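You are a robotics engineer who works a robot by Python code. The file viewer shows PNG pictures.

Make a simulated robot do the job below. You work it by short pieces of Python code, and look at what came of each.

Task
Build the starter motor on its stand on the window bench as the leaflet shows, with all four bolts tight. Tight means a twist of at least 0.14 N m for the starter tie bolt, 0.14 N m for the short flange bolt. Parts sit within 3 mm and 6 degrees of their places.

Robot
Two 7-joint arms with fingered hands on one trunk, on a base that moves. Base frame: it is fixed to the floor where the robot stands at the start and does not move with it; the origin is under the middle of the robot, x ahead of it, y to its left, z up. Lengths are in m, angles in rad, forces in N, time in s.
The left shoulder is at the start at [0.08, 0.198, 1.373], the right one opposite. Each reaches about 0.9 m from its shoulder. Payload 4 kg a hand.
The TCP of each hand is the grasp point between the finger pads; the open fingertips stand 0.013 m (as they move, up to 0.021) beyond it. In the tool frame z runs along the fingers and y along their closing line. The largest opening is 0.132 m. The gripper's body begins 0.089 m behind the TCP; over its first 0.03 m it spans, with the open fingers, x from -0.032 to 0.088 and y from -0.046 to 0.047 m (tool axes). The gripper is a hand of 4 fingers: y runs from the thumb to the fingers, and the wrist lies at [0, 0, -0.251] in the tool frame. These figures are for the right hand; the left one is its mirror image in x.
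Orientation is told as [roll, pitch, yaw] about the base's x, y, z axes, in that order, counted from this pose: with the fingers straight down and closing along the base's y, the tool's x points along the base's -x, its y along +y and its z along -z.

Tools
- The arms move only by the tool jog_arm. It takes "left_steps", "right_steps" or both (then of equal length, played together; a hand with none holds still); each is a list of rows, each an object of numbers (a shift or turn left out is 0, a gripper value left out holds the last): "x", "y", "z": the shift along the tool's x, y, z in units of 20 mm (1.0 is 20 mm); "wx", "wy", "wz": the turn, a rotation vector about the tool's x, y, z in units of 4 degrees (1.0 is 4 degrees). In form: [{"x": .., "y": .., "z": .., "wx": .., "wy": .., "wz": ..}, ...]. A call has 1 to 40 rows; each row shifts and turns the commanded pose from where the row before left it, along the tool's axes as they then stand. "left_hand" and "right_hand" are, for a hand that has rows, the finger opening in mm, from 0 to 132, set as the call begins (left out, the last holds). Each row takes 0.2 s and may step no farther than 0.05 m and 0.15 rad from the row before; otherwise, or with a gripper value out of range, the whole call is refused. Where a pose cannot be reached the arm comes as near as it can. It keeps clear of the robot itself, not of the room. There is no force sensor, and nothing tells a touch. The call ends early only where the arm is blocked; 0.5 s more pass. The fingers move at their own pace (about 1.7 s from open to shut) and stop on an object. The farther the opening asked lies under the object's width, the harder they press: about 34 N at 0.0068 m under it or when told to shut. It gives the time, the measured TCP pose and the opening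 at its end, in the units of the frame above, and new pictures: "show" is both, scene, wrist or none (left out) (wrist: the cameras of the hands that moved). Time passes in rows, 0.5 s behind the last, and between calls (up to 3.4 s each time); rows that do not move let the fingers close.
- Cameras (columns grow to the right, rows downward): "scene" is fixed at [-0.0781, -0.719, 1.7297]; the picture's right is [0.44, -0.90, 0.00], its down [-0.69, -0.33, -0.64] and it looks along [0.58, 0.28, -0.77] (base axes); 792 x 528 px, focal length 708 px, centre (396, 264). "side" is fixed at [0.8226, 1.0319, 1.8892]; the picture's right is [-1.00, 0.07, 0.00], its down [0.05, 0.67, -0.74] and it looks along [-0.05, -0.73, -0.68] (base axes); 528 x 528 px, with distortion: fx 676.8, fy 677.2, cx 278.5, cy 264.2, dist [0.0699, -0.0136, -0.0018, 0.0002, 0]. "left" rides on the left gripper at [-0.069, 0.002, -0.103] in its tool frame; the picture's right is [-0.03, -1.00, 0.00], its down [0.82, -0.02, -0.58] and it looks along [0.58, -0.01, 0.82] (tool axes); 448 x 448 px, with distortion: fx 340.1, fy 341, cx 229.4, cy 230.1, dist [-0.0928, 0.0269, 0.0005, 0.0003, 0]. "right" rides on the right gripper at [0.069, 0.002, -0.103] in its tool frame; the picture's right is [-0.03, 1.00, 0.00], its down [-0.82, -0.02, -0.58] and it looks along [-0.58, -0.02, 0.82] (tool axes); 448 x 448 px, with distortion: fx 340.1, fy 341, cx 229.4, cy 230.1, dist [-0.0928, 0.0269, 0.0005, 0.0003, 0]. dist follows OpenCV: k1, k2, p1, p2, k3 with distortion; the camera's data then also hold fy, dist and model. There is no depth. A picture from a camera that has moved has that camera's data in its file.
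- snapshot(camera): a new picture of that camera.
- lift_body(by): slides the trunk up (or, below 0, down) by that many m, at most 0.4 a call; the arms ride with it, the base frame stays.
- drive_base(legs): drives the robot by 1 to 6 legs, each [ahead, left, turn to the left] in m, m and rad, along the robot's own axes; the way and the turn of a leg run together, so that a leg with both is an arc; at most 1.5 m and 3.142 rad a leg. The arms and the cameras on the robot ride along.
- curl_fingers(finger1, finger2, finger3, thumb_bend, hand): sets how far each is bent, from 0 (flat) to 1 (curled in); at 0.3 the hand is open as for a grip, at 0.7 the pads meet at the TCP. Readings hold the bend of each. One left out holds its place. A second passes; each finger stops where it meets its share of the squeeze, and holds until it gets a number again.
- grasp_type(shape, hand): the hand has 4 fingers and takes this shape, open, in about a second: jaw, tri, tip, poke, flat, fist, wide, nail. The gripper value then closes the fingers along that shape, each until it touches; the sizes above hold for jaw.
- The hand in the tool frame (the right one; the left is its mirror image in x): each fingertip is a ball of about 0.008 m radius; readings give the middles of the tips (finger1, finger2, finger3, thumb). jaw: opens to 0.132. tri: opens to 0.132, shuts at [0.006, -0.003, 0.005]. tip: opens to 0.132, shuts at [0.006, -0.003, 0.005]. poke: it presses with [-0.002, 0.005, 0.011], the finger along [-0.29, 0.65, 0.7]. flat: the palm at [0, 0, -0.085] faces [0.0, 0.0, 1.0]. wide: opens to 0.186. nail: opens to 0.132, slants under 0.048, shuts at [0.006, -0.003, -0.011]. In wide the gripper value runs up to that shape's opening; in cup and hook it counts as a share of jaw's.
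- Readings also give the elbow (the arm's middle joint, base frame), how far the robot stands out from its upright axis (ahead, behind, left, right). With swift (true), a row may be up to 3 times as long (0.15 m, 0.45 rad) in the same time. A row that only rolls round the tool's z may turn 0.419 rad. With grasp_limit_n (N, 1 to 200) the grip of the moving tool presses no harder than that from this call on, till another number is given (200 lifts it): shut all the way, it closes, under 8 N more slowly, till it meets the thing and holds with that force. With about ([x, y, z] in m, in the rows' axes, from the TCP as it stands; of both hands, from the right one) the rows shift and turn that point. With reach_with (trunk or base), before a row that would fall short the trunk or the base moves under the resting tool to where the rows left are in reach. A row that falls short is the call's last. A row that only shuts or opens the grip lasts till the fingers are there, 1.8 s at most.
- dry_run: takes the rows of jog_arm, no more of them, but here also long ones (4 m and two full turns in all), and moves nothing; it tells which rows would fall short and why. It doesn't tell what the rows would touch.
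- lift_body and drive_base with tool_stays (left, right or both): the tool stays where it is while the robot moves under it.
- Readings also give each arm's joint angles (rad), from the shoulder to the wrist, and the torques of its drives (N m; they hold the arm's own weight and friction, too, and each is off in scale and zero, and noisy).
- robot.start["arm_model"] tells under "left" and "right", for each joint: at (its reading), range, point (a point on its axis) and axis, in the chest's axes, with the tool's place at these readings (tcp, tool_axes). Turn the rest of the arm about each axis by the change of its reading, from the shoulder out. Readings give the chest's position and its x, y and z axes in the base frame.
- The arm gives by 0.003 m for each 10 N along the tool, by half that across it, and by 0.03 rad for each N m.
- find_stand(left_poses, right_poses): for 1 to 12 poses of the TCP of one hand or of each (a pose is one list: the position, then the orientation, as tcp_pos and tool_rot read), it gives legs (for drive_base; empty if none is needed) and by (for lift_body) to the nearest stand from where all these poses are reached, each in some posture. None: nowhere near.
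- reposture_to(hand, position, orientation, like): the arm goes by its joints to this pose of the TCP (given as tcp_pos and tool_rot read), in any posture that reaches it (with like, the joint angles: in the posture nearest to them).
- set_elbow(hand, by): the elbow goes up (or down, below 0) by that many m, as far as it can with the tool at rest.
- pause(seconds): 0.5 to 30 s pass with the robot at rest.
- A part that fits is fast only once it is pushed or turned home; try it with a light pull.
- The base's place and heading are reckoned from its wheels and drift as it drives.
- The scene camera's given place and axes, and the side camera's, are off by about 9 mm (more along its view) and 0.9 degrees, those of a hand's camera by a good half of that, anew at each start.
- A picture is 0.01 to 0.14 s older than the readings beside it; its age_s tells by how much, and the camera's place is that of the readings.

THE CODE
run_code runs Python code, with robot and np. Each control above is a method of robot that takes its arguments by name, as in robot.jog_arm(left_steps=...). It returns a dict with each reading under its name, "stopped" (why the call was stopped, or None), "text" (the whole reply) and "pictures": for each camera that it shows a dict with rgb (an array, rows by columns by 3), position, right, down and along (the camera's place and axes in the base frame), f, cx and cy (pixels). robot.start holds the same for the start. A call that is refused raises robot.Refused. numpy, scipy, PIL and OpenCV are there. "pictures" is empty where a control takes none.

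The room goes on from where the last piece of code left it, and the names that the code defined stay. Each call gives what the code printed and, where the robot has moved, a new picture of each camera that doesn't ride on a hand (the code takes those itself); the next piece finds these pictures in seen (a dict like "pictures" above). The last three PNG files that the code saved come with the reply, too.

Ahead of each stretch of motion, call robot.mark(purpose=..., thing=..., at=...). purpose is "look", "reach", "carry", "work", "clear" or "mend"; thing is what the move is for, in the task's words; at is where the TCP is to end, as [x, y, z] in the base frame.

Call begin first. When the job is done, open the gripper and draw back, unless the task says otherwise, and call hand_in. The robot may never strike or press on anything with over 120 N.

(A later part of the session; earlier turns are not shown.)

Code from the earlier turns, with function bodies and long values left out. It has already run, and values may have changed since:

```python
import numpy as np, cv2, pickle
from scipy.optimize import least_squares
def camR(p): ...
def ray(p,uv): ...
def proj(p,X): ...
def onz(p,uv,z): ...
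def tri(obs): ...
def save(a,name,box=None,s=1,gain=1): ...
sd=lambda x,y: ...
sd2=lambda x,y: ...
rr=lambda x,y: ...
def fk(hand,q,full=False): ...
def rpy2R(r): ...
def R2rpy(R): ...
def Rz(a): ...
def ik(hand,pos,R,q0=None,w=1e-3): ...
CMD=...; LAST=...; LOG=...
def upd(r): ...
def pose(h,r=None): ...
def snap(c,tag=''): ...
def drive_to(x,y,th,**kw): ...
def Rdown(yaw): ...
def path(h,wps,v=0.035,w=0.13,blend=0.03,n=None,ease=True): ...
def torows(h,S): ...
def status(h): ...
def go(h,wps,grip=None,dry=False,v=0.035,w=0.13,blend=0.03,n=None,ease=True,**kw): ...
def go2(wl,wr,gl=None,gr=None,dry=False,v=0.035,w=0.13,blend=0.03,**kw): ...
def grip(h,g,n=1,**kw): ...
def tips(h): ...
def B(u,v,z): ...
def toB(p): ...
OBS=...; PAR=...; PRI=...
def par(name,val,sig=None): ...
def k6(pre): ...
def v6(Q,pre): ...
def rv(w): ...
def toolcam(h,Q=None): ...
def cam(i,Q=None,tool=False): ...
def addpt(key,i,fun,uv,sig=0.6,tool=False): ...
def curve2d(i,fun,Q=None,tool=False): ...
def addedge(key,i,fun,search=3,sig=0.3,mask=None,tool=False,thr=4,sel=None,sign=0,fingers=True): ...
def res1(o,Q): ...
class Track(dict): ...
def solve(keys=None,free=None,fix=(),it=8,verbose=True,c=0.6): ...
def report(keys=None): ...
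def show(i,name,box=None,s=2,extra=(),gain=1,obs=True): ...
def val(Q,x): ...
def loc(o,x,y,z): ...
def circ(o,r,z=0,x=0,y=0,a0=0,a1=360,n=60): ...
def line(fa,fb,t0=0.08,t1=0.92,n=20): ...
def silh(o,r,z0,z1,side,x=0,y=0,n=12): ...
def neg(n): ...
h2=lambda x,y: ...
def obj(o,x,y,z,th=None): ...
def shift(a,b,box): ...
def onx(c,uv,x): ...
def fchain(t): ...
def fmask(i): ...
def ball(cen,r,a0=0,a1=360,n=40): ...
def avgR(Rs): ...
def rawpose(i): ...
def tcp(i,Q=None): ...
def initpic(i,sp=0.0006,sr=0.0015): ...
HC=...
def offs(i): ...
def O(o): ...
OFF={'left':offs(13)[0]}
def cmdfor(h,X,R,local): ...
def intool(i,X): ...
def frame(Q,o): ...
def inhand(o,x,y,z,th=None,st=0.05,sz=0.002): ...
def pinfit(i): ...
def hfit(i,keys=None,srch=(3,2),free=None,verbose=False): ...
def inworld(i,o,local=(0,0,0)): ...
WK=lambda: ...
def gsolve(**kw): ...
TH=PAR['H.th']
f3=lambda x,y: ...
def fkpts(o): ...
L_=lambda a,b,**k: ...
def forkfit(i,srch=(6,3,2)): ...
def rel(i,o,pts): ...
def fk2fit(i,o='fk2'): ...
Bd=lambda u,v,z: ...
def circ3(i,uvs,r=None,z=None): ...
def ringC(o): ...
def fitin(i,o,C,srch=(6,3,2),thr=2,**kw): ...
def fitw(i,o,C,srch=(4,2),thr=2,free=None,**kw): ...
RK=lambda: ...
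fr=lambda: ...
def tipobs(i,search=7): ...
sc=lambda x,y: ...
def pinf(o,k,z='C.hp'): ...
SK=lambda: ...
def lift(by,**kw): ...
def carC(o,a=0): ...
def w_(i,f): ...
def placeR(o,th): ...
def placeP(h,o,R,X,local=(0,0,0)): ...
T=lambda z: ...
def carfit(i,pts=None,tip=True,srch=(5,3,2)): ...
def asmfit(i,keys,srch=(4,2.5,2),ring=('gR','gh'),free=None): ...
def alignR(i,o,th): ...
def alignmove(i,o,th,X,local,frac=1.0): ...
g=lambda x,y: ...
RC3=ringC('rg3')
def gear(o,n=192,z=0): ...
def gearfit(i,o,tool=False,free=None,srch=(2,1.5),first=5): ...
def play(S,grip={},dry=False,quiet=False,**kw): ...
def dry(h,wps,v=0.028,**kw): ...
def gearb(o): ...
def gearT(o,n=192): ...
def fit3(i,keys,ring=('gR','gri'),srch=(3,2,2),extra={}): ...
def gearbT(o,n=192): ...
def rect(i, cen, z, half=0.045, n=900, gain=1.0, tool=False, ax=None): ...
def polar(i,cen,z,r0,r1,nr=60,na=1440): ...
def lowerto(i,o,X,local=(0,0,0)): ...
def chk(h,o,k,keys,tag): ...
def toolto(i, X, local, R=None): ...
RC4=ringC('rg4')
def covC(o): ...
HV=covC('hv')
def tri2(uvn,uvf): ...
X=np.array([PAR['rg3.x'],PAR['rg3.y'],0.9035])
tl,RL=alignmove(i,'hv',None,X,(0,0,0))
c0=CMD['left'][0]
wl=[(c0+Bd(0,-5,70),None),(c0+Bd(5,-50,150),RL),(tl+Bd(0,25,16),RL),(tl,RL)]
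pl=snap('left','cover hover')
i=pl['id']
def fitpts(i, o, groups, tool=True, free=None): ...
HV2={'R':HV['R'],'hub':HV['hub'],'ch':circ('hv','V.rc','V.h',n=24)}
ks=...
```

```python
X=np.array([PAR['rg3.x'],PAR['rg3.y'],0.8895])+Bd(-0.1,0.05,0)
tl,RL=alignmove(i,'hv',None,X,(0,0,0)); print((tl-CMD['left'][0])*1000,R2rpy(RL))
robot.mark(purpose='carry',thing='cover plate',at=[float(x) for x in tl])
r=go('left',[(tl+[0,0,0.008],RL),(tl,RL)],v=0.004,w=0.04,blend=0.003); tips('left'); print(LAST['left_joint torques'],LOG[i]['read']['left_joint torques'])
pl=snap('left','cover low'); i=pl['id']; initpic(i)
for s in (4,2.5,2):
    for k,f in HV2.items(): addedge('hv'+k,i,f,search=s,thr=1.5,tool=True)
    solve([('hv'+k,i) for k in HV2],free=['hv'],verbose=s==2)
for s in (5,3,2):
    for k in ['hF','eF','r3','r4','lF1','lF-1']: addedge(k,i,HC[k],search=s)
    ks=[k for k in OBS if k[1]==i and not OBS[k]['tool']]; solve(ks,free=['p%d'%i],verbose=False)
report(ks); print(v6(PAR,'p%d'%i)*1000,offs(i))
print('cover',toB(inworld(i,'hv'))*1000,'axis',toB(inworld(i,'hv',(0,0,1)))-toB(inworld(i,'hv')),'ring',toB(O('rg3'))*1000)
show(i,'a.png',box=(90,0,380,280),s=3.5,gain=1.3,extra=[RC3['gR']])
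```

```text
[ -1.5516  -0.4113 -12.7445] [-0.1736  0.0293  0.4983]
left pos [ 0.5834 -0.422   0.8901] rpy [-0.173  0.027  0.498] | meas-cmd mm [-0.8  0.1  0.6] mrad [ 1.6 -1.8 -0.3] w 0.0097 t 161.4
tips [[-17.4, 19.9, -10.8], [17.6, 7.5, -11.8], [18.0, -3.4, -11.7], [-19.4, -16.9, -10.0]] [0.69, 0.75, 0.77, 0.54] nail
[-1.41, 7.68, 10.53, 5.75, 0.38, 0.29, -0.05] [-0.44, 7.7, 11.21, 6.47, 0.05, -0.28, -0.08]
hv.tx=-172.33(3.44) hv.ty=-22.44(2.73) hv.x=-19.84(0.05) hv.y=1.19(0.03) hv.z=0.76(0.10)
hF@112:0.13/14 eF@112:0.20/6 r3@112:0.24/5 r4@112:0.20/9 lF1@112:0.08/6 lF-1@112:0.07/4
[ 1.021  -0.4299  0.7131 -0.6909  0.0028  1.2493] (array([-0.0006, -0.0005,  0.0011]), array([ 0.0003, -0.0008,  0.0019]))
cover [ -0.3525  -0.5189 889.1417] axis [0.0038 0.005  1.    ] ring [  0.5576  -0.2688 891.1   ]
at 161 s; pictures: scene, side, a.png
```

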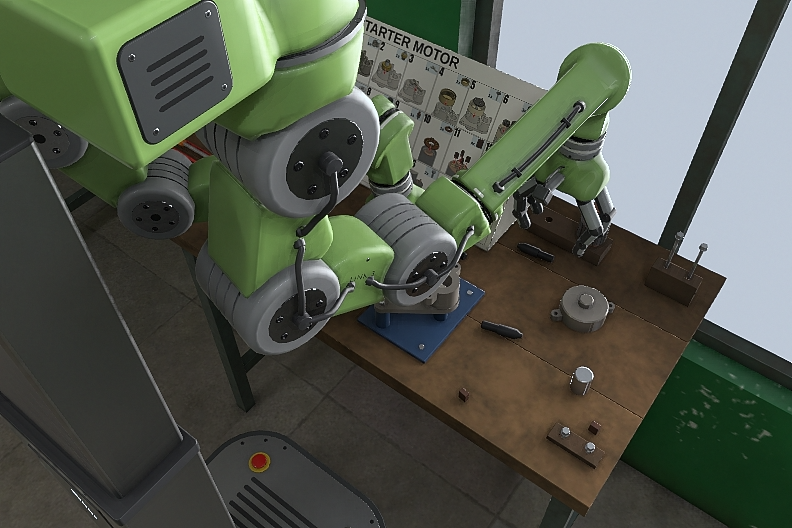

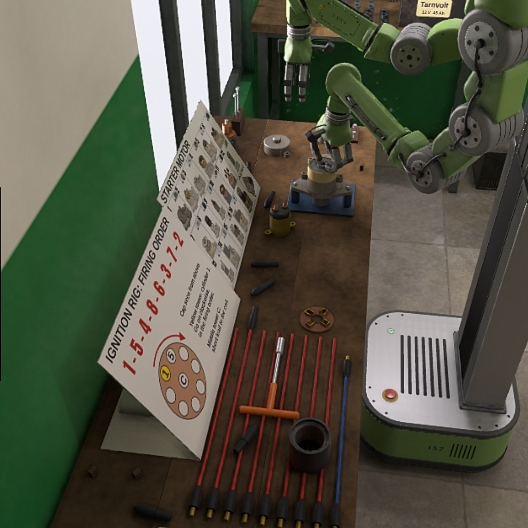

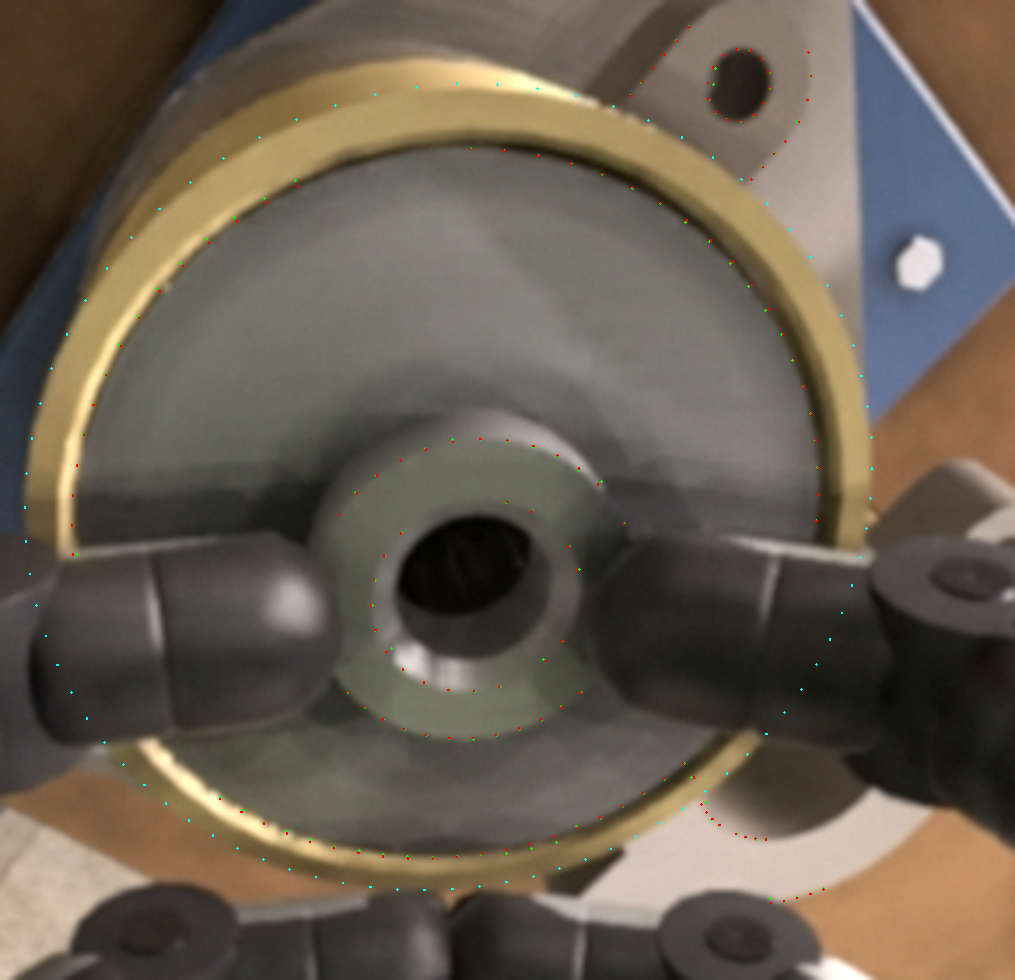

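```python
c0,R_=CMD['left']; RL=Rdown(TH+np.radians(40))
robot.mark(purpose='clear',thing='cover plate',at=[float(x) for x in c0+[0,0,0.045]])
S=[(c0,R_),(c0+[0,0,0.0005],R_)]; CMD0=[c0.copy(),R_.copy()]
S+=path('left',[(c0+[0,0,0.012],R_),(c0+Bd(0,12,45),RL)],n=5)
r=play({'left':S},{'left':30}); tips('left')
pl=snap('left','cover set'); i=pl['id']; initpic(i)
for s in (5,3,2):
    for k in ['hF','eF','r3','r4','lF1','lF-1','sN','esN']: addedge(k,i,HC[k],search=s)
    ks=[k for k in OBS if k[1]==i and not OBS[k]['tool']]; solve(ks,free=['p%d'%i],verbose=False)
report(ks); print(v6(PAR,'p%d'%i)*1000,offs(i))
fitw(i,'rg4',{'gR':RC4['gR']},srch=(3,2)); print('ring',toB(O('rg4'))*1000)
obj('v2',PAR['rg4.x'],PAR['rg4.y'],0.888); V2={'hub':circ('v2','V.rh','V.h',n=40),'ch':circ('v2','V.rc','V.h',n=24),'R':circ('v2','cv.R',n=60)}
fitw(i,'v2',V2,srch=(3,2),thr=1.5); print('cover',toB(O('v2'))*1000)
show(i,'a.png',s=2,gain=1.3)
```

```text
left pos [ 0.5847 -0.4104  0.9357] rpy [0.006 0.004 0.497] | meas-cmd mm [-1.9 -0.   1.2] mrad [3.4 6.4 1.9] w 0.0303 t 164.3
tips [[-17.6, 23.0, -11.2], [18.3, 21.5, -10.9], [18.0, -22.6, -10.6], [-18.3, -23.0, -10.0]] [0.66, 0.66, 0.66, 0.51] nail
hF@113:0.10/14 eF@113:0.29/10 lF1@113:0.09/6 lF-1@113:0.08/6 sN@113:0.67/14 esN@113:0.07/12 r3@113:0.08/3
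[ 0.1484 -1.0901  0.2393 -0.5464  0.1201  0.9015] (array([-0.0009, -0.0014,  0.002 ]), array([0.002 , 0.0057, 0.0024]))
rg4.x=600.44(0.06) rg4.y=-412.01(0.06) rg4.z=891.25(0.13)
rg4gR@113:0.28/63
ring [ -0.3935  -0.3431 891.247 ]
v2.x=600.36(0.07) v2.y=-412.07(0.05) v2.z=888.00(0.21)
v2hub@113:0.46/37 v2ch@113:0.73/23 v2R@113:1.22/41
cover [ -0.4651  -0.4134 888.0043]
at 164 s; pictures: scene, side, a.png
```

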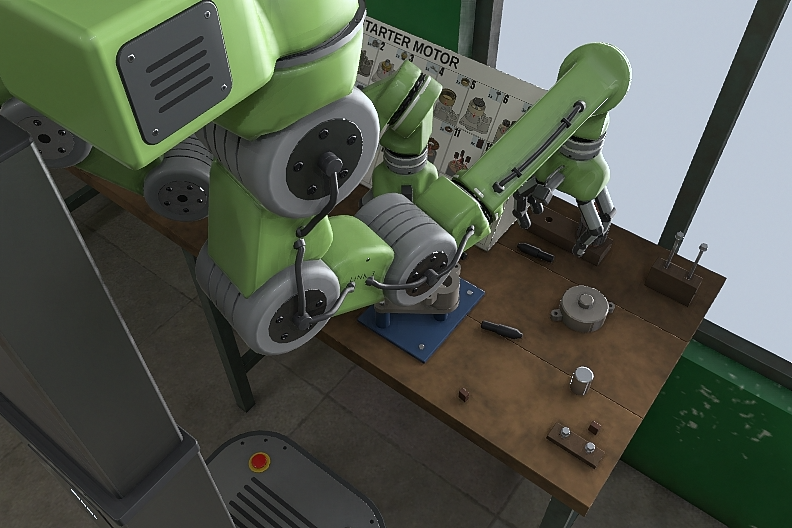

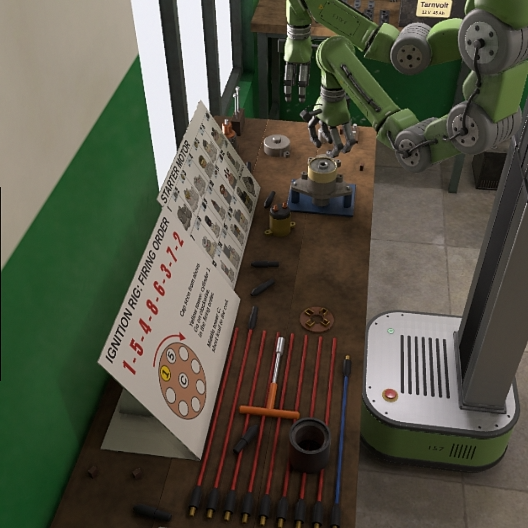

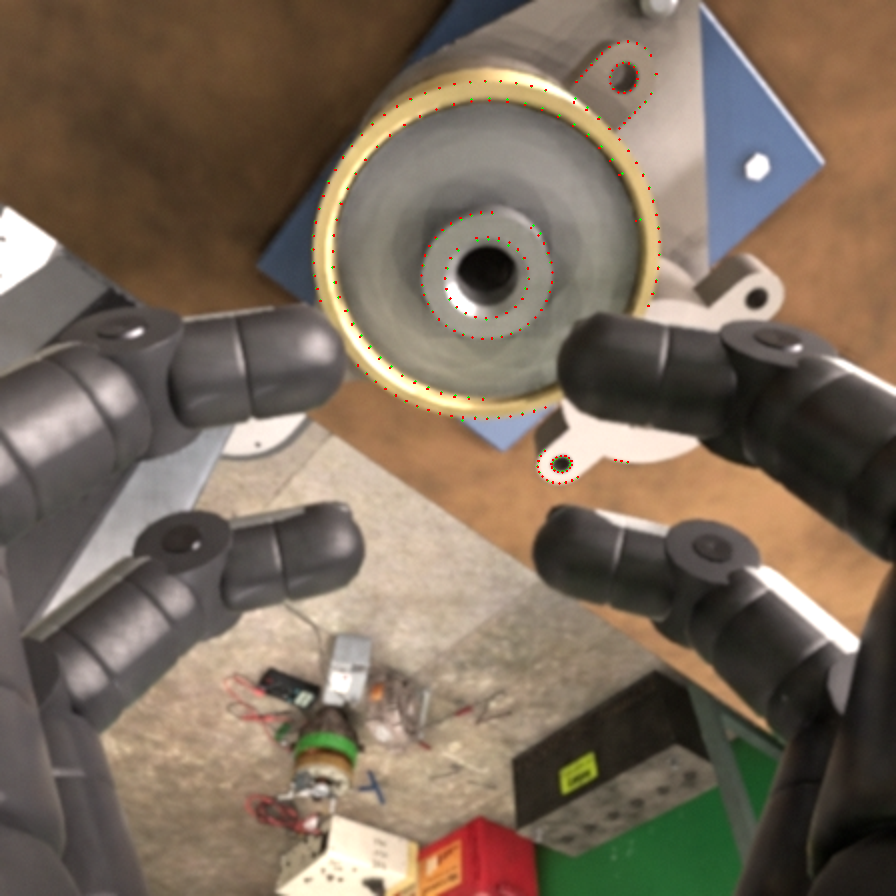

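```python
for a in 'xy': PAR['rg3.'+a]=PAR['rg4.'+a]
RL=Rdown(TH+np.radians(65)); tl=B(-0.044,0.767,0.885)
wl=[(B(0.0,0.30,0.95),None),(B(-0.03,0.68,0.93),RL),(tl,RL)]
dry('left',wl,v=0.035); dry('left',wl+[(B(-0.044,0.767,0.82),RL)],v=0.035)
robot.mark(purpose='reach',thing='field tube',at=[float(x) for x in B(-0.044,0.767,0.825)])
r=go('left',wl,grip=110,v=0.038,blend=0.06); tips('left')
r=upd(robot.grasp_type(shape='jaw',hand='left')); tips('left')
pl=snap('left','tube pre'); i=pl['id']; initpic(i); show(i,'a.png',s=2,gain=1.5)
```

```text
30 every row is in reach
32 every row is in reach
left pos [0.7121 0.349  0.8855] rpy [0.    0.004 0.932] | meas-cmd mm [-0.4  0.6  0.5] mrad [-3.2  2.4  0.6] w 0.1081 t 170.1
tips [[-17.6, 63.8, 5.6], [17.7, 63.7, 4.7], [18.4, -62.9, 4.4], [-18.5, -62.9, 5.0]] [0.37, 0.37, 0.37, 0.38] nail
tips [[-18.7, 74.5, 4.9], [17.0, 73.9, 4.9], [17.9, -74.0, 4.3], [-17.9, -74.1, 5.0]] [0.3, 0.3, 0.29, 0.31] jaw
at 171 s; pictures: scene, side, a.png
```

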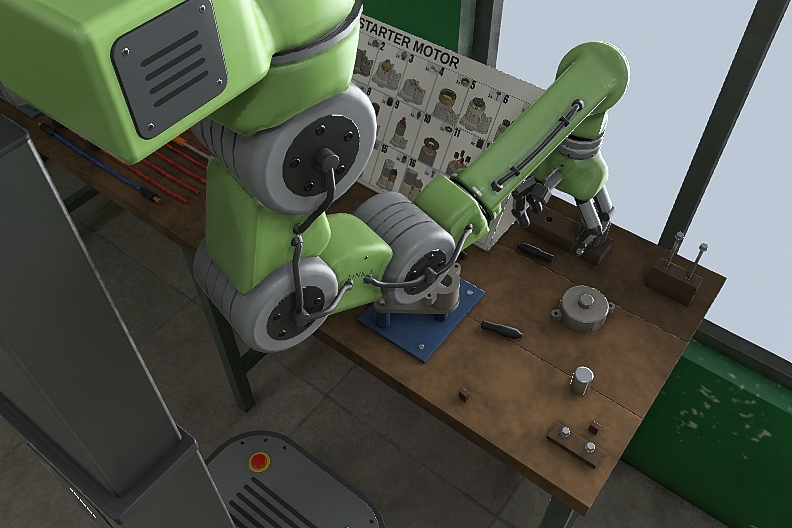

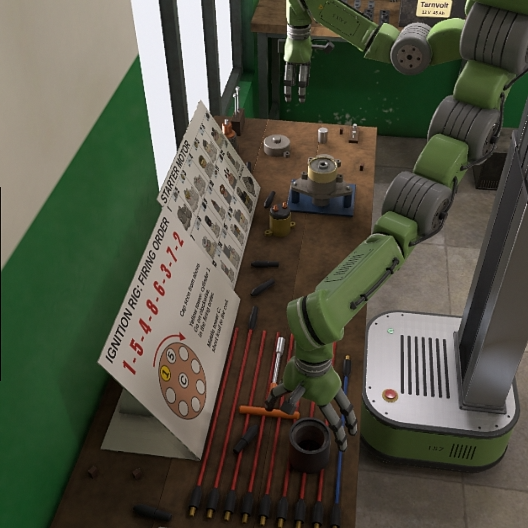

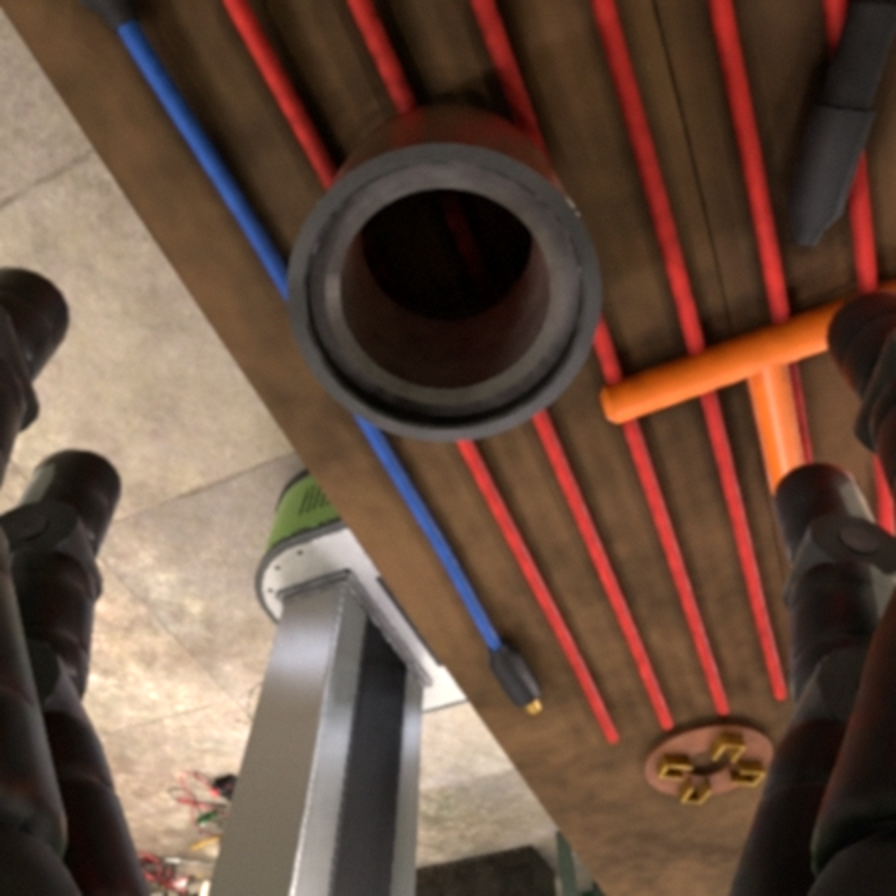

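```python
x=circ3(i,[h2(*p) for p in[(288,295),(601,280),(445,143),(445,441),(335,180),(560,390)]],r=0.038); print(x,toB(x))
obj('tb',*x); par('tb.tx',0,0.02); par('tb.ty',0,0.02); par('T.ri',0.0345); par('T.rb',0.027); par('T.zl',-0.008); par('T.h',-0.07)
def tubeC(o): return {'R':circ(o,'G.R',n=80),'ri':circ(o,'T.ri',n=70),'rb':circ(o,'T.rb','T.zl',n=50),'bb':circ(o,'T.rb','T.h',n=50)}
TC=tubeC('tb')
fitw(i,'tb',{'R':TC['R']},srch=(4,2))
for z in np.arange(-0.004,-0.016,-0.002): print(round(z,3),circ3(i,[h2(*p) for p in[(341,292),(551,282),(445,189),(445,388)]],z=PAR['tb.z']+z)-[PAR['tb.x'],PAR['tb.y'],0])
for z in np.arange(-0.055,-0.09,-0.005): print(round(z,3),circ3(i,[h2(*p) for p in[(363,240),(532,235),(447,321),(385,297),(510,293)]],z=PAR['tb.z']+z)-[PAR['tb.x'],PAR['tb.y'],0])
show(i,'a.png',box=(130,40,320,240),s=5,gain=2.2,extra=[TC['ri']])
```

```text
[0.7112 0.3496 0.8305] [-0.0455  0.7679  0.8305]
tb.tx=-0.06(7.66) tb.ty=4.76(7.88) tb.x=711.33(0.09) tb.y=349.55(0.09) tb.z=831.36(0.31)
tbR@114:0.17/77
-0.004 [0.0015 0.0012 0.0256]
-0.006 [0.001  0.0006 0.026 ]
-0.008 [0.0005 0.     0.0263]
-0.01 [ 0.     -0.0006  0.0266]
-0.012 [-0.0004 -0.0012  0.0269]
-0.014 [-0.0009 -0.0018  0.0273]
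-0.055 [-0.0004 -0.0004  0.0263]
-0.06 [-0.0014 -0.0016  0.0269]
-0.065 [-0.0023 -0.0028  0.0275]
-0.07 [-0.0033 -0.004   0.0281]
-0.075 [-0.0042 -0.0052  0.0288]
-0.08 [-0.0052 -0.0064  0.0294]
-0.085 [-0.0061 -0.0076  0.03  ]
at 171 s; pictures: a.png
```

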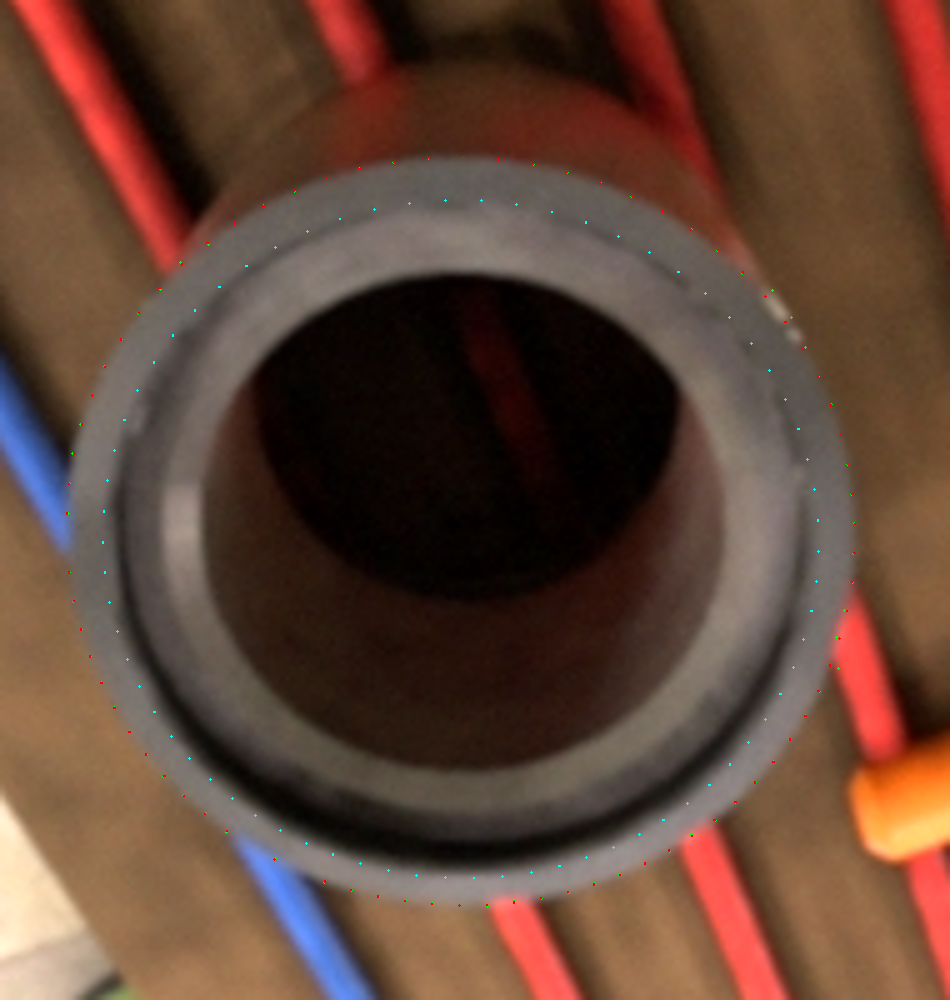

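```python
tl=toolto(i,O('tb'),(0,0,-0.009)); print((tl-CMD['left'][0])*1000)
robot.mark(purpose='reach',thing='field tube',at=[float(x) for x in tl])
r=go('left',[(tl,None)],grip=90,v=0.016,grasp_limit_n=30); tips('left')
pl=snap('left','tube low'); i=pl['id']; initpic(i)
inhand('ht',0,0,-0.009,st=0.01,sz=0.003); HT=tubeC('ht'); fitin(i,'ht',{'R':HT['R']},srch=(6,3,2))
if abs(PAR['ht.x'])<0.003 and abs(PAR['ht.y'])<0.003:
    r=grip('left',40,n=6,grasp_limit_n=30); tq0=LAST['left_joint torques']
    pl=snap('left','tube held'); i=pl['id']; initpic(i); fitin(i,'ht',{'R':HT['R']},srch=(5,3,2))
show(i,'a.png',s=2,gain=1.8)
```

```text
[ -1.6426   0.7381 -63.3296]
left pos [0.7102 0.3487 0.8215] rpy [0.    0.002 0.932] | meas-cmd mm [-0.6 -0.4 -0.2] mrad [-1.6  1.2  0.6] w 0.09 t 173.2
tips [[-18.5, 51.3, 5.7], [18.3, 53.4, 5.4], [18.1, -53.3, 5.4], [-17.7, -53.7, 5.2]] [0.43, 0.43, 0.43, 0.43] jaw
ht.tx=1.34(3.36) ht.ty=-1.91(3.36) ht.x=-1.83(0.06) ht.y=0.27(0.06) ht.z=-10.39(0.13)
htR@115:0.16/73
left pos [0.7099 0.3488 0.8213] rpy [0.    0.004 0.932] | meas-cmd mm [-0.9 -0.3 -0.4] mrad [-3.2  2.4  0.6] w 0.0604 t 174.9
tips [[-17.1, 38.5, 4.2], [18.1, 35.9, 5.4], [17.8, -37.1, 4.9], [-19.2, -39.4, 4.7]] [0.52, 0.53, 0.53, 0.5]
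ht.tx=1.74(3.49) ht.ty=-2.81(3.96) ht.x=-1.97(0.08) ht.y=-0.91(0.07) ht.z=-10.48(0.18)
htR@116:0.14/49
at 175 s; pictures: scene, side, a.png
```

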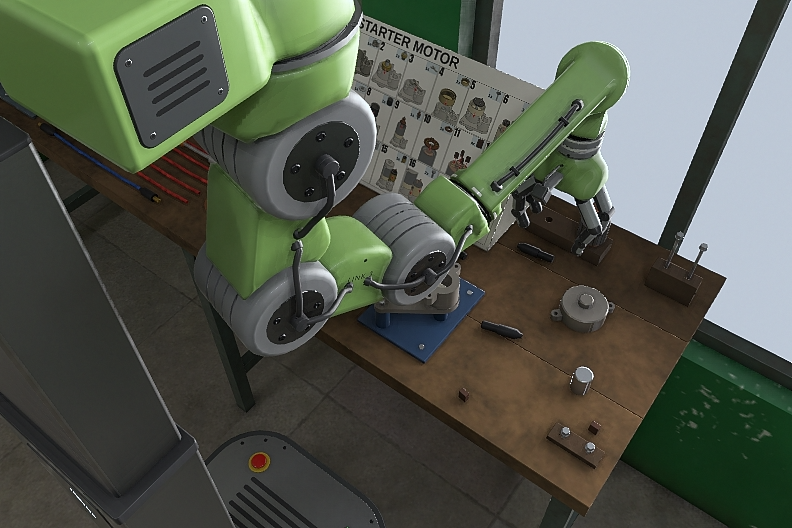

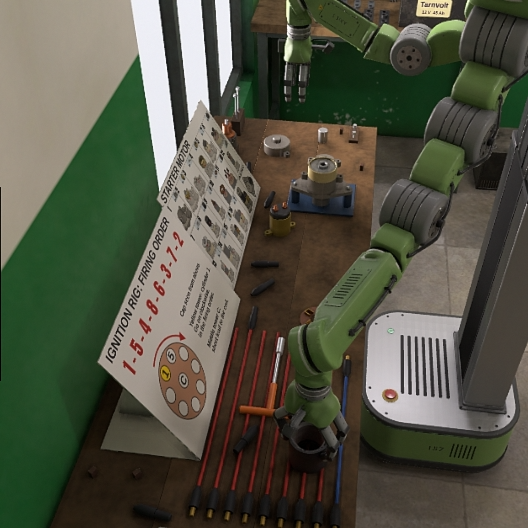

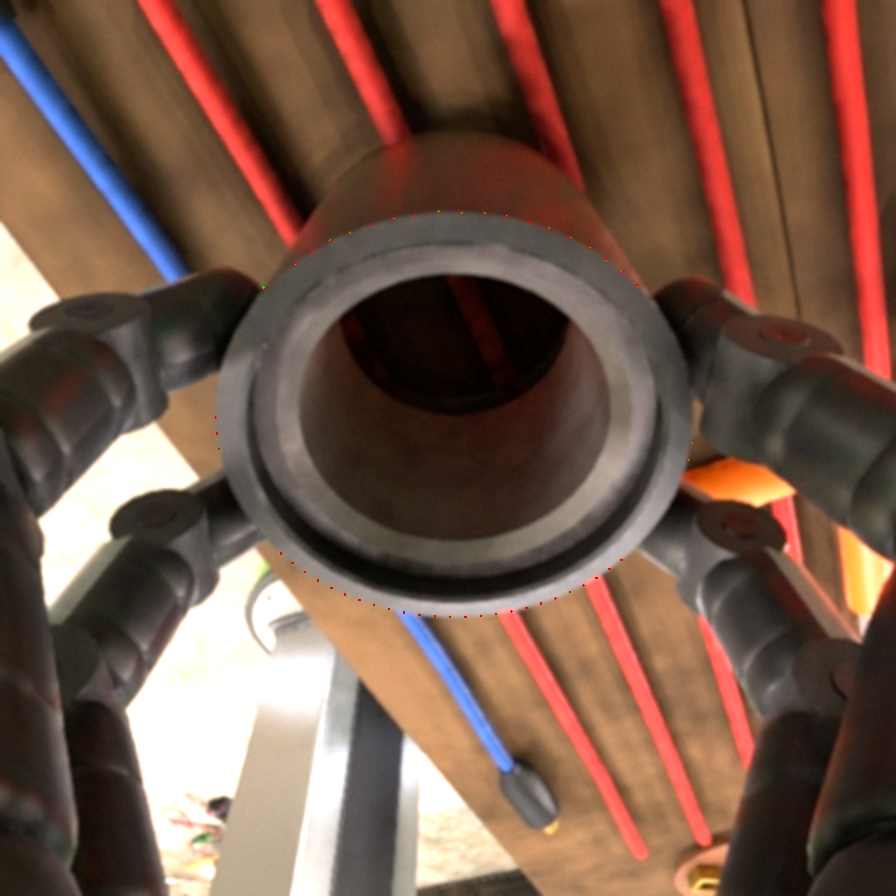

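```python
robot.mark(purpose='carry',thing='field tube',at=[float(x) for x in B(0,0,0.955)])
r=go('left',[(CMD['left'][0]+Bd(0,-4,45),None)],v=0.014); tips('left'); print(tq0,LAST['left_joint torques'])
pl=snap('left','tube lifted'); i=pl['id']; initpic(i); PRI['ht.tx']=(0,0.05); PRI['ht.ty']=(0,0.05); PRI.pop('ht.z',None); fitin(i,'ht',{'R':HT['R']},srch=(5,3,2))
show(i,'a.png',s=2,gain=1.8,extra=[(circ('ht','G.R',z,a0=-60,a1=60,n=20),True) for z in(-0.06,-0.07)])
s=snap('side'); save(s['rgb'],'c.png',box=(260,380,370,490),s=8,gain=2)
```

```text
left pos [0.7084 0.3452 0.867 ] rpy [0.002 0.004 0.932] | meas-cmd mm [-1.6  0.   0.3] mrad [-2.   4.   0.6] w 0.0604 t 176.4
tips [[-17.1, 38.5, 4.2], [18.1, 35.9, 5.4], [17.8, -37.1, 4.9], [-19.2, -39.4, 4.7]] [0.52, 0.53, 0.52, 0.5] jaw
[-1.05, 16.78, 14.07, 6.54, 0.3, -0.26, -0.01] [-0.65, 18.2, 15.92, 7.56, 0.12, -0.17, 0.02]
ht.tx=1.35(3.83) ht.ty=-0.22(3.93) ht.x=-2.04(0.07) ht.y=-1.02(0.07) ht.z=-10.12(0.17)
htR@117:0.18/47
at 176 s; pictures: scene, side, a.png, c.png
```

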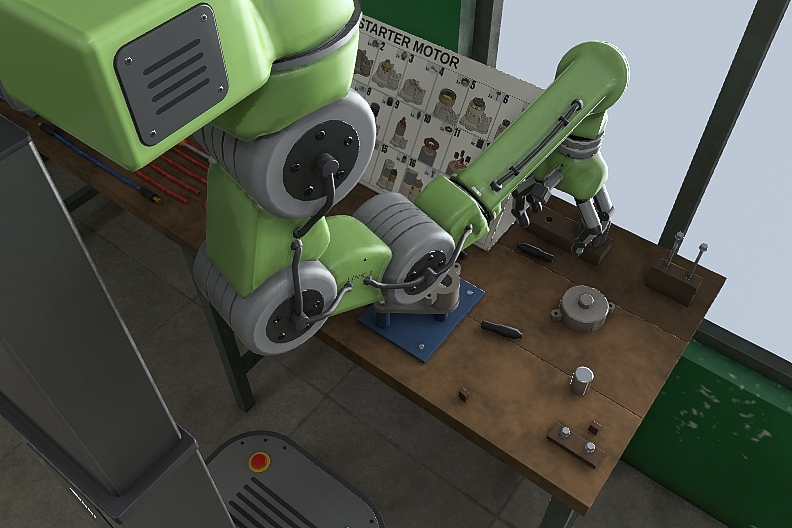

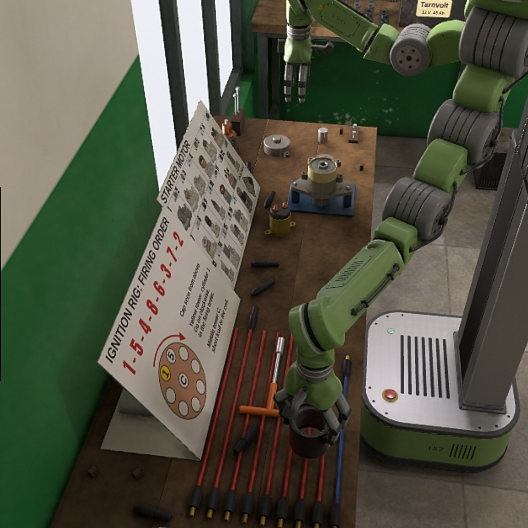

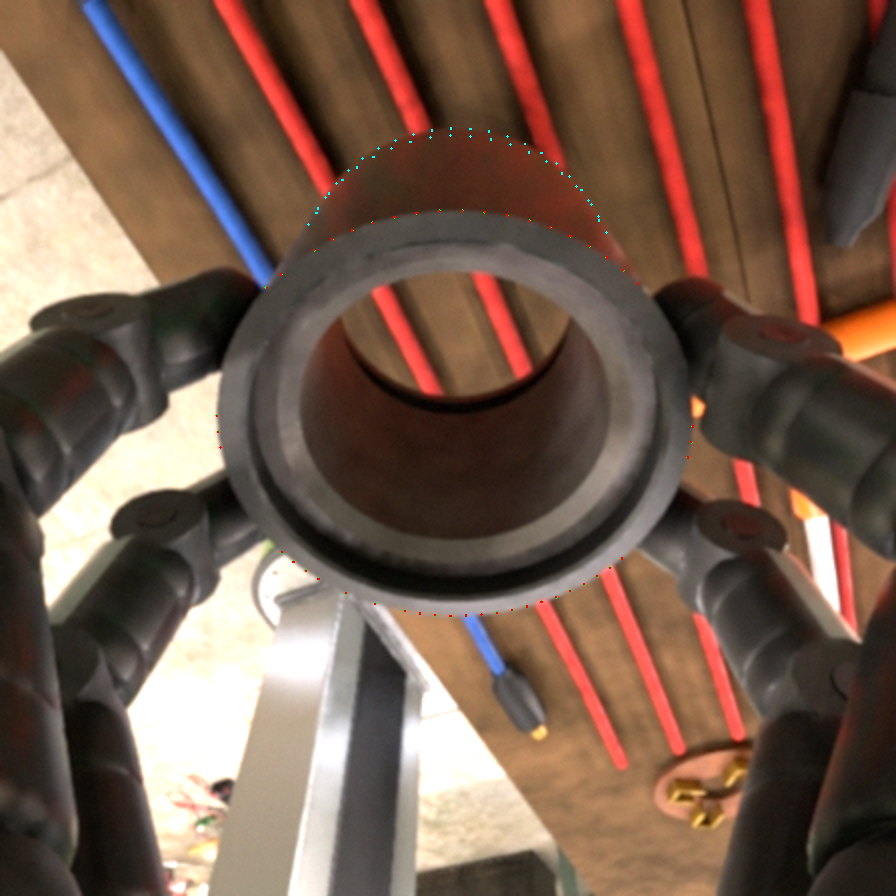

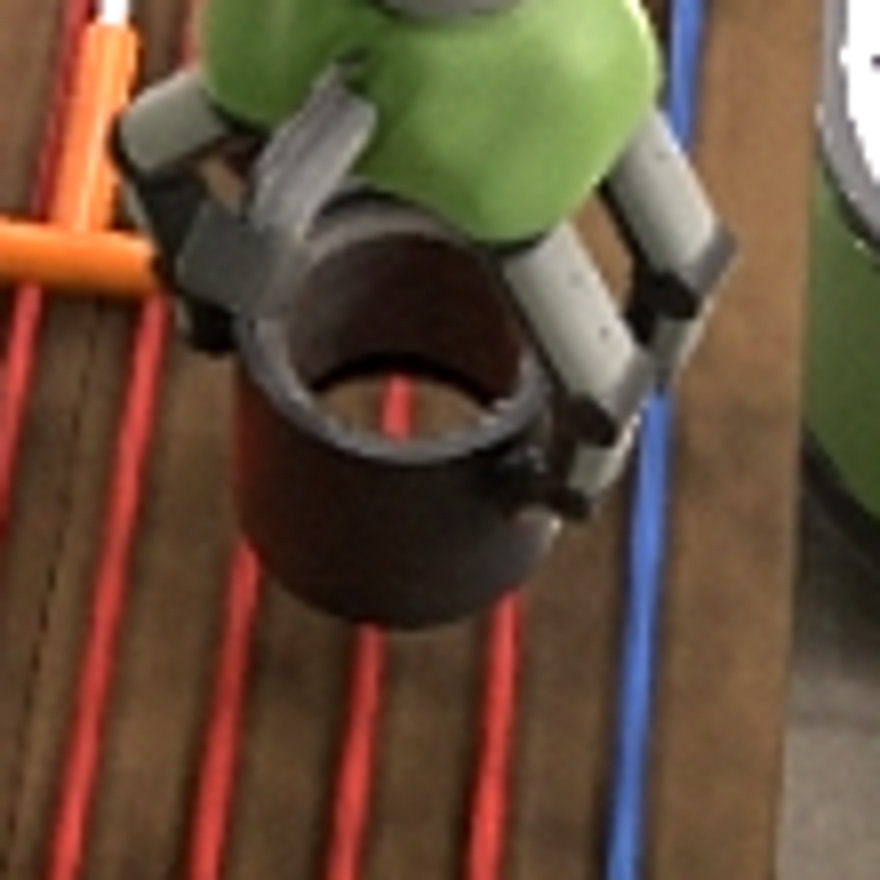

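```python
RL=Rdown(TH+np.radians(-20)); X=np.array([PAR['rg3.x'],PAR['rg3.y'],0.971]); OFF['left']=np.array([-0.0005,-0.0008,0.0005])
tl=cmdfor('left',X,RL,frame(PAR,'ht')[0])
wl=[(B(-0.02,0.62,0.95),None),(B(0.0,0.25,0.985),Rdown(TH+np.radians(10))),(tl+Bd(0,25,18),RL),(tl,RL)]
dry('left',wl,v=0.035)
robot.mark(purpose='carry',thing='field tube',at=[float(x) for x in tl])
r=go('left',wl,v=0.035,blend=0.06); tips('left')
pl=snap('left','tube hover'); i=pl['id']; initpic(i); fitin(i,'ht',{'R':HT['R']},srch=(4,2))
show(i,'a.png',s=2,gain=1.3,extra=[RC3['gR']]+[HC[k] for k in('hF','eF','sF','esF')])
```

```text
30 every row is in reach
STOPPED stopped in row 17 (left hand): the arm was blocked (arm near the robot's body); the commanded pose is now the measured one
t: 180.5
left_tcp_pos: [0.6724, -0.0312, 0.9755]
left_tool_rot: [0.007, -0.002, 0.331]
left_grip_width: 0.0601
left_shape: jaw
left_bend: [0.52, 0.54, 0.52, 0.5]
left_fingertips: [[-0.0171, 0.0385, 0.0042], [0.0182, 0.0355, 0.005], [0.0178, -0.0371, 0.0049], [-0.0192, -0.0394, 0.0047]]
left_joint angles: [0.29, -0.668, 1.319, 1.372, 1.962, 2.724, -2.506]
left_joint torques: [-0.93, 6.29, 14.72, 7.48, 0.05, -0.1, -0.01]
left_elbow: [0.3809, -0.0584, 1.1284]
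right_tcp_pos: [0.6509, -0.6233, 0.9918]
right_tool_rot: [0.001, -0.002, -0.208]
right_grip_width: 0.0702
right_shape: jaw
right_bend: [0.49, 0.49, 0.49, 0.49]
right_fingertips: [[0.0182, 0.0433, 0.0052], [-0.0182, 0.0432, 0.0043], [-0.0176, -0.0425, 0.0047], [0.0184, -0.0427, 0.0045]]
right_joint angles: [0.237, -0.26, 1.267, 0.995, 2.033, 2.658, 0.232]
right_joint torques: [-0.08, 11.12, 11.51, 5.92, 0.06, 0.1, 0.08]
right_elbow: [0.3818, -0.4984, 1.1503]
left joints allow a turn about the tool's z of: [0.349, -5.585]
trunk travel left (down, up): [-0.781, 0.059]
robot x, y, heading: [0.239, -0.2429, -0.202]
stands out: [0.536, 0.275, 0.364, 0.364]
chest position: [0.2395, -0.2379, 1.3719]
chest axes: [[0.9801, -0.1984, -0.0024], [0.1984, 0.9801, -0.0011], [0.0026, 0.0006, 1.0]]
stopped in row 17 (left hand): the arm was blocked (arm near the robot's body); the commanded pose is now the measured one
left pos [ 0.6724 -0.0312  0.9755] rpy [ 0.007 -0.002  0.331] | meas-cmd mm [ 72.7 378.1  15.1] mrad [  7.   -2.9 883.1] w 0.0601 t 180.5
tips [[-17.1, 38.5, 4.2], [18.2, 35.5, 5.0], [17.8, -37.1, 4.9], [-19.2, -39.4, 4.7]] [0.52, 0.54, 0.52, 0.5] jaw
ht.tx=1.21(3.76) ht.ty=1.79(3.94) ht.x=-2.31(0.07) ht.y=-1.30(0.07) ht.z=-9.79(0.17)
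htR@119:0.15/50
at 180 s; pictures: scene, side, a.png
```

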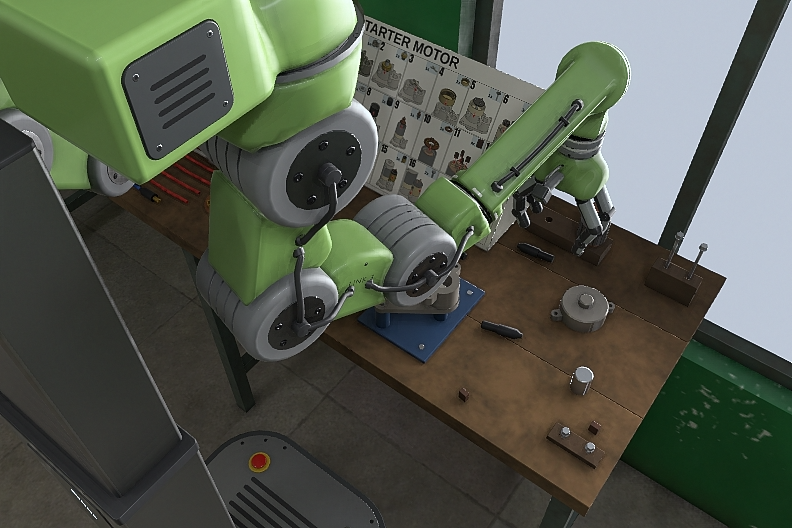

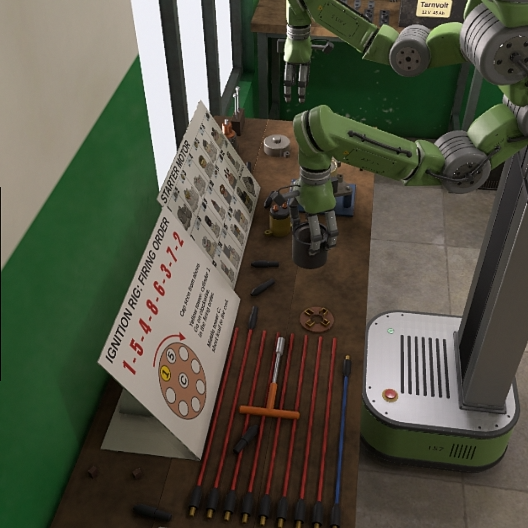

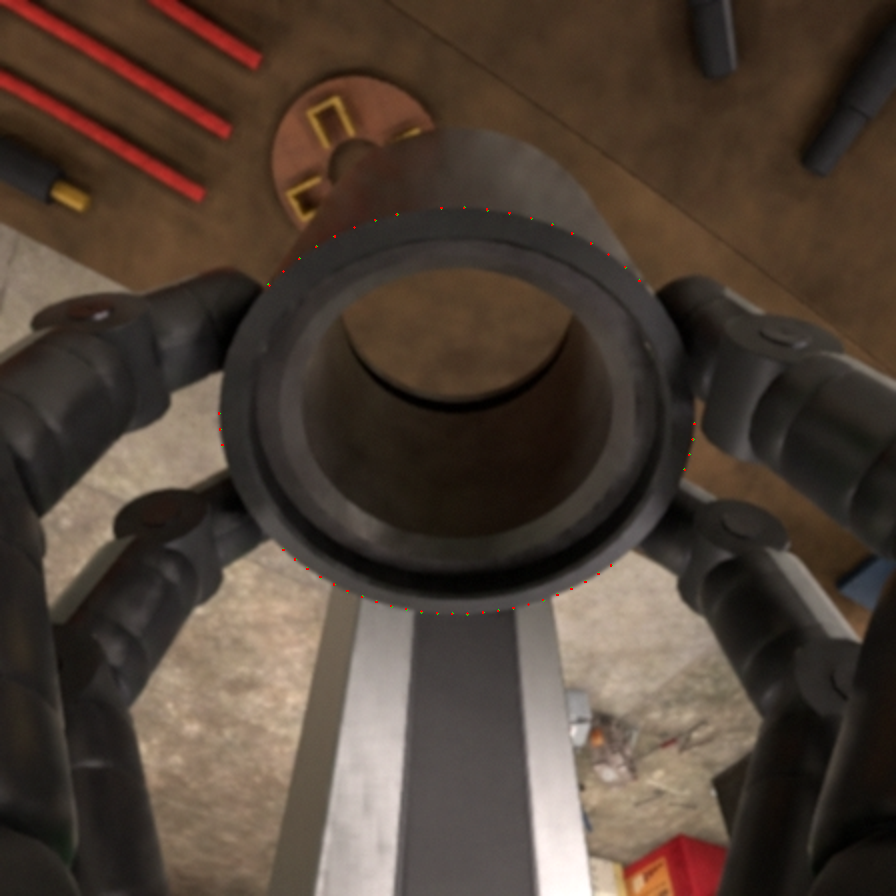

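```python
CMD['left']=list(pose('left'))
wl=[(B(0.075,0.28,0.985),Rdown(TH+np.radians(15))),(B(0.055,0.09,0.985),Rdown(TH+np.radians(-10))),(tl+Bd(5,15,16),RL),(tl,RL)]
robot.mark(purpose='carry',thing='field tube',at=[float(x) for x in tl])
r=go('left',wl,v=0.03,blend=0.06); tips('left'); print(LAST['left_joint angles'])
if r['stopped']: CMD['left']=list(pose('left'))
pl=snap('left','tube hover'); i=pl['id']; initpic(i); fitin(i,'ht',{'R':HT['R']},srch=(4,2))
show(i,'a.png',s=2,gain=1.3,extra=[RC3['gR']]+[HC[k] for k in('hF','eF','sF','esF')])
```

```text
left pos [ 0.5982 -0.408   0.9597] rpy [ 0.007  0.    -0.555] | meas-cmd mm [-1.5  1.3 -0.7] mrad [ 6.  -3.7 -2.9] w 0.06 t 185.6
tips [[-17.1, 38.5, 4.2], [18.2, 35.5, 5.0], [17.8, -37.1, 4.9], [-19.2, -39.4, 4.7]] [0.52, 0.54, 0.53, 0.5] jaw
[-0.764, -0.187, 1.091, 1.023, 2.152, 2.496, -2.145]
ht.tx=-1.13(3.72) ht.ty=3.81(3.86) ht.x=-2.71(0.07) ht.y=-1.34(0.06) ht.z=-9.51(0.16)
htR@120:0.15/47
at 186 s; pictures: scene, side, a.png
```

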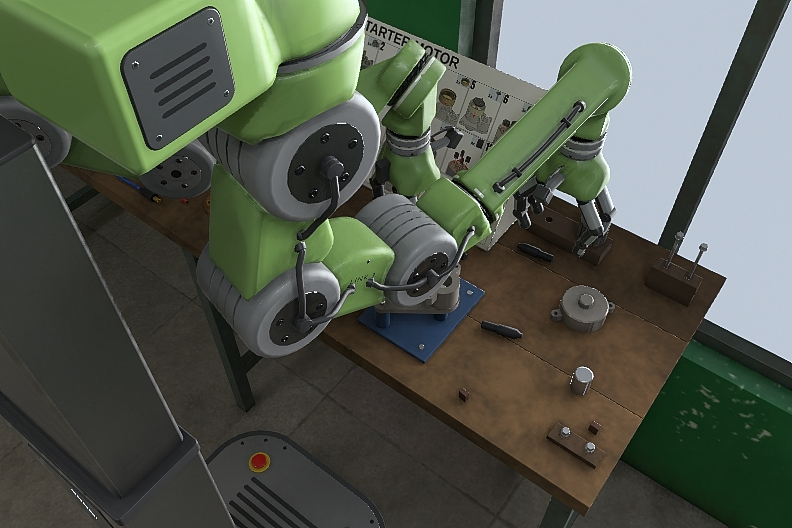

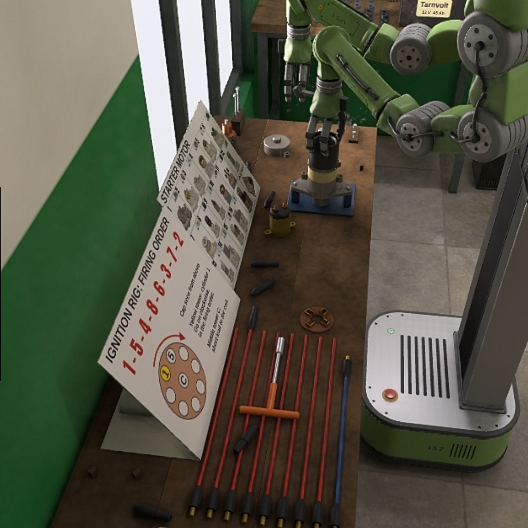

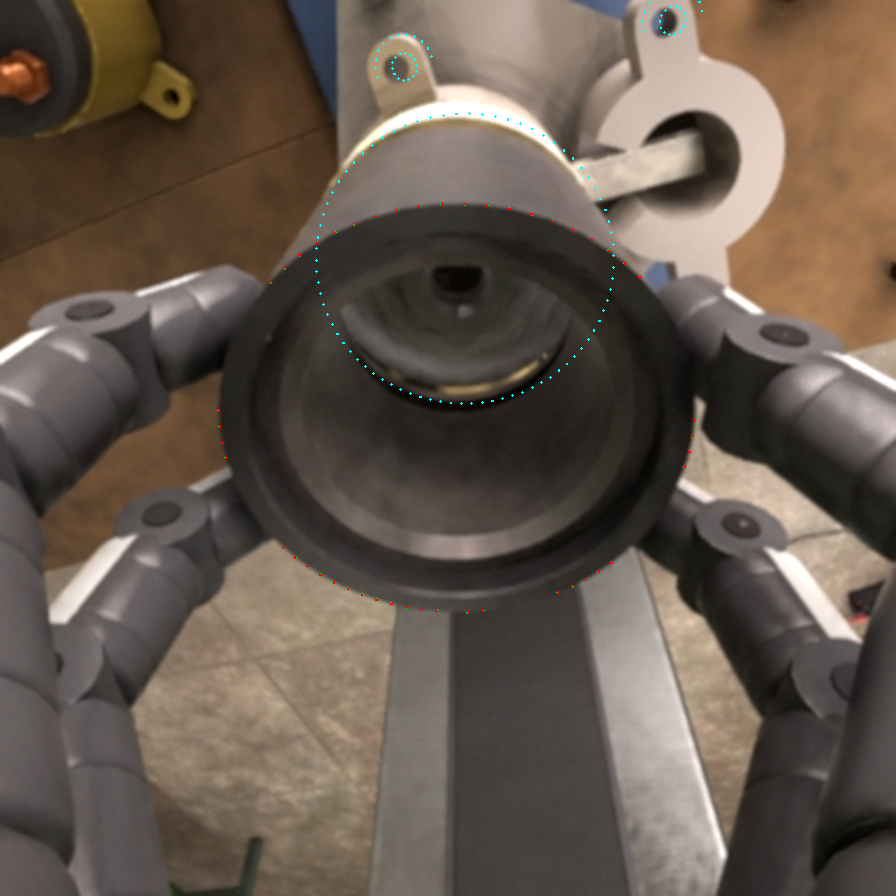

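```python
def hfit2(i,keys,srch=(5,3,2),sel=None,extra={}):
    initpic(i)
    for s in srch:
        for k in keys: addedge(k,i,HC[k],search=s,sel=sel)
        for k,f in extra.items(): addedge(k,i,f,search=s,thr=2)
        ks=[k for k in OBS if k[1]==i and not OBS[k]['tool']]; solve(ks,free=['p%d'%i],verbose=False)
    report(ks); print('corr',v6(PAR,'p%d'%i)*1000,'off',offs(i)[0]*1000,offs(i)[1]*1000)
hfit2(i,['hF','eF','lF1','lF-1','sF','r3','r4','lsF1','lsF-1'],sel=lambda uv:uv[:,1]<130)
par('T.zb',-0.068,0.002); HT['b']=circ('ht','G.R','T.zb',a0=-50,a1=50,n=24)
HT['s1']=silh('ht','G.R',-0.03,-0.06,1); HT['s2']=silh('ht','G.R',-0.03,-0.06,-1)
for s in (3,2):
    for k in ('R','b','s1','s2'): addedge('ht'+k,i,HT[k],search=s,thr=2,tool=True)
    solve([('ht'+k,i) for k in('R','b','s1','s2')],free=['ht','T.zb'],verbose=s==2)
def axis(i,o): return toB(inworld(i,o,(0,0,1)))-toB(inworld(i,o))
print('top',toB(inworld(i,'ht'))*1000,'bottom',toB(inworld(i,'ht',(0,0,-0.07)))*1000,axis(i,'ht'),'ring',toB(O('rg3'))*1000)
show(i,'a.png',box=(100,0,400,220),s=3.5,gain=1.3,extra=[RC3['gR']])
s=snap('side'); save(s['rgb'],'c.png',box=(280,120,370,210),s=9,gain=1.5)
```

```text
hF@120:0.10/14 eF@120:0.13/8 lF1@120:0.08/6 sF@120:0.17/14 r3@120:0.07/30 r4@120:0.16/36 lsF1@120:0.39/6 lsF-1@120:0.34/6
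corr [-0.6276 -2.0336 -0.3444 -0.9226  0.1915  0.4435] off [-1.9466 -0.2907 -1.2058] [ 5.1197 -4.2009 -1.6008]
T.zb=-77.25(0.68) ht.tx=-1.84(1.23) ht.ty=-3.72(0.97) ht.x=-2.79(0.04) ht.y=-1.36(0.05) ht.z=-9.74(0.08)
top [ -1.3631  -0.7721 968.9093] bottom [ -0.8582  -0.3303 898.9125] [-0.0072 -0.0063  1.    ] ring [ -0.3935  -0.3431 891.1   ]
at 186 s; pictures: a.png, c.png
```

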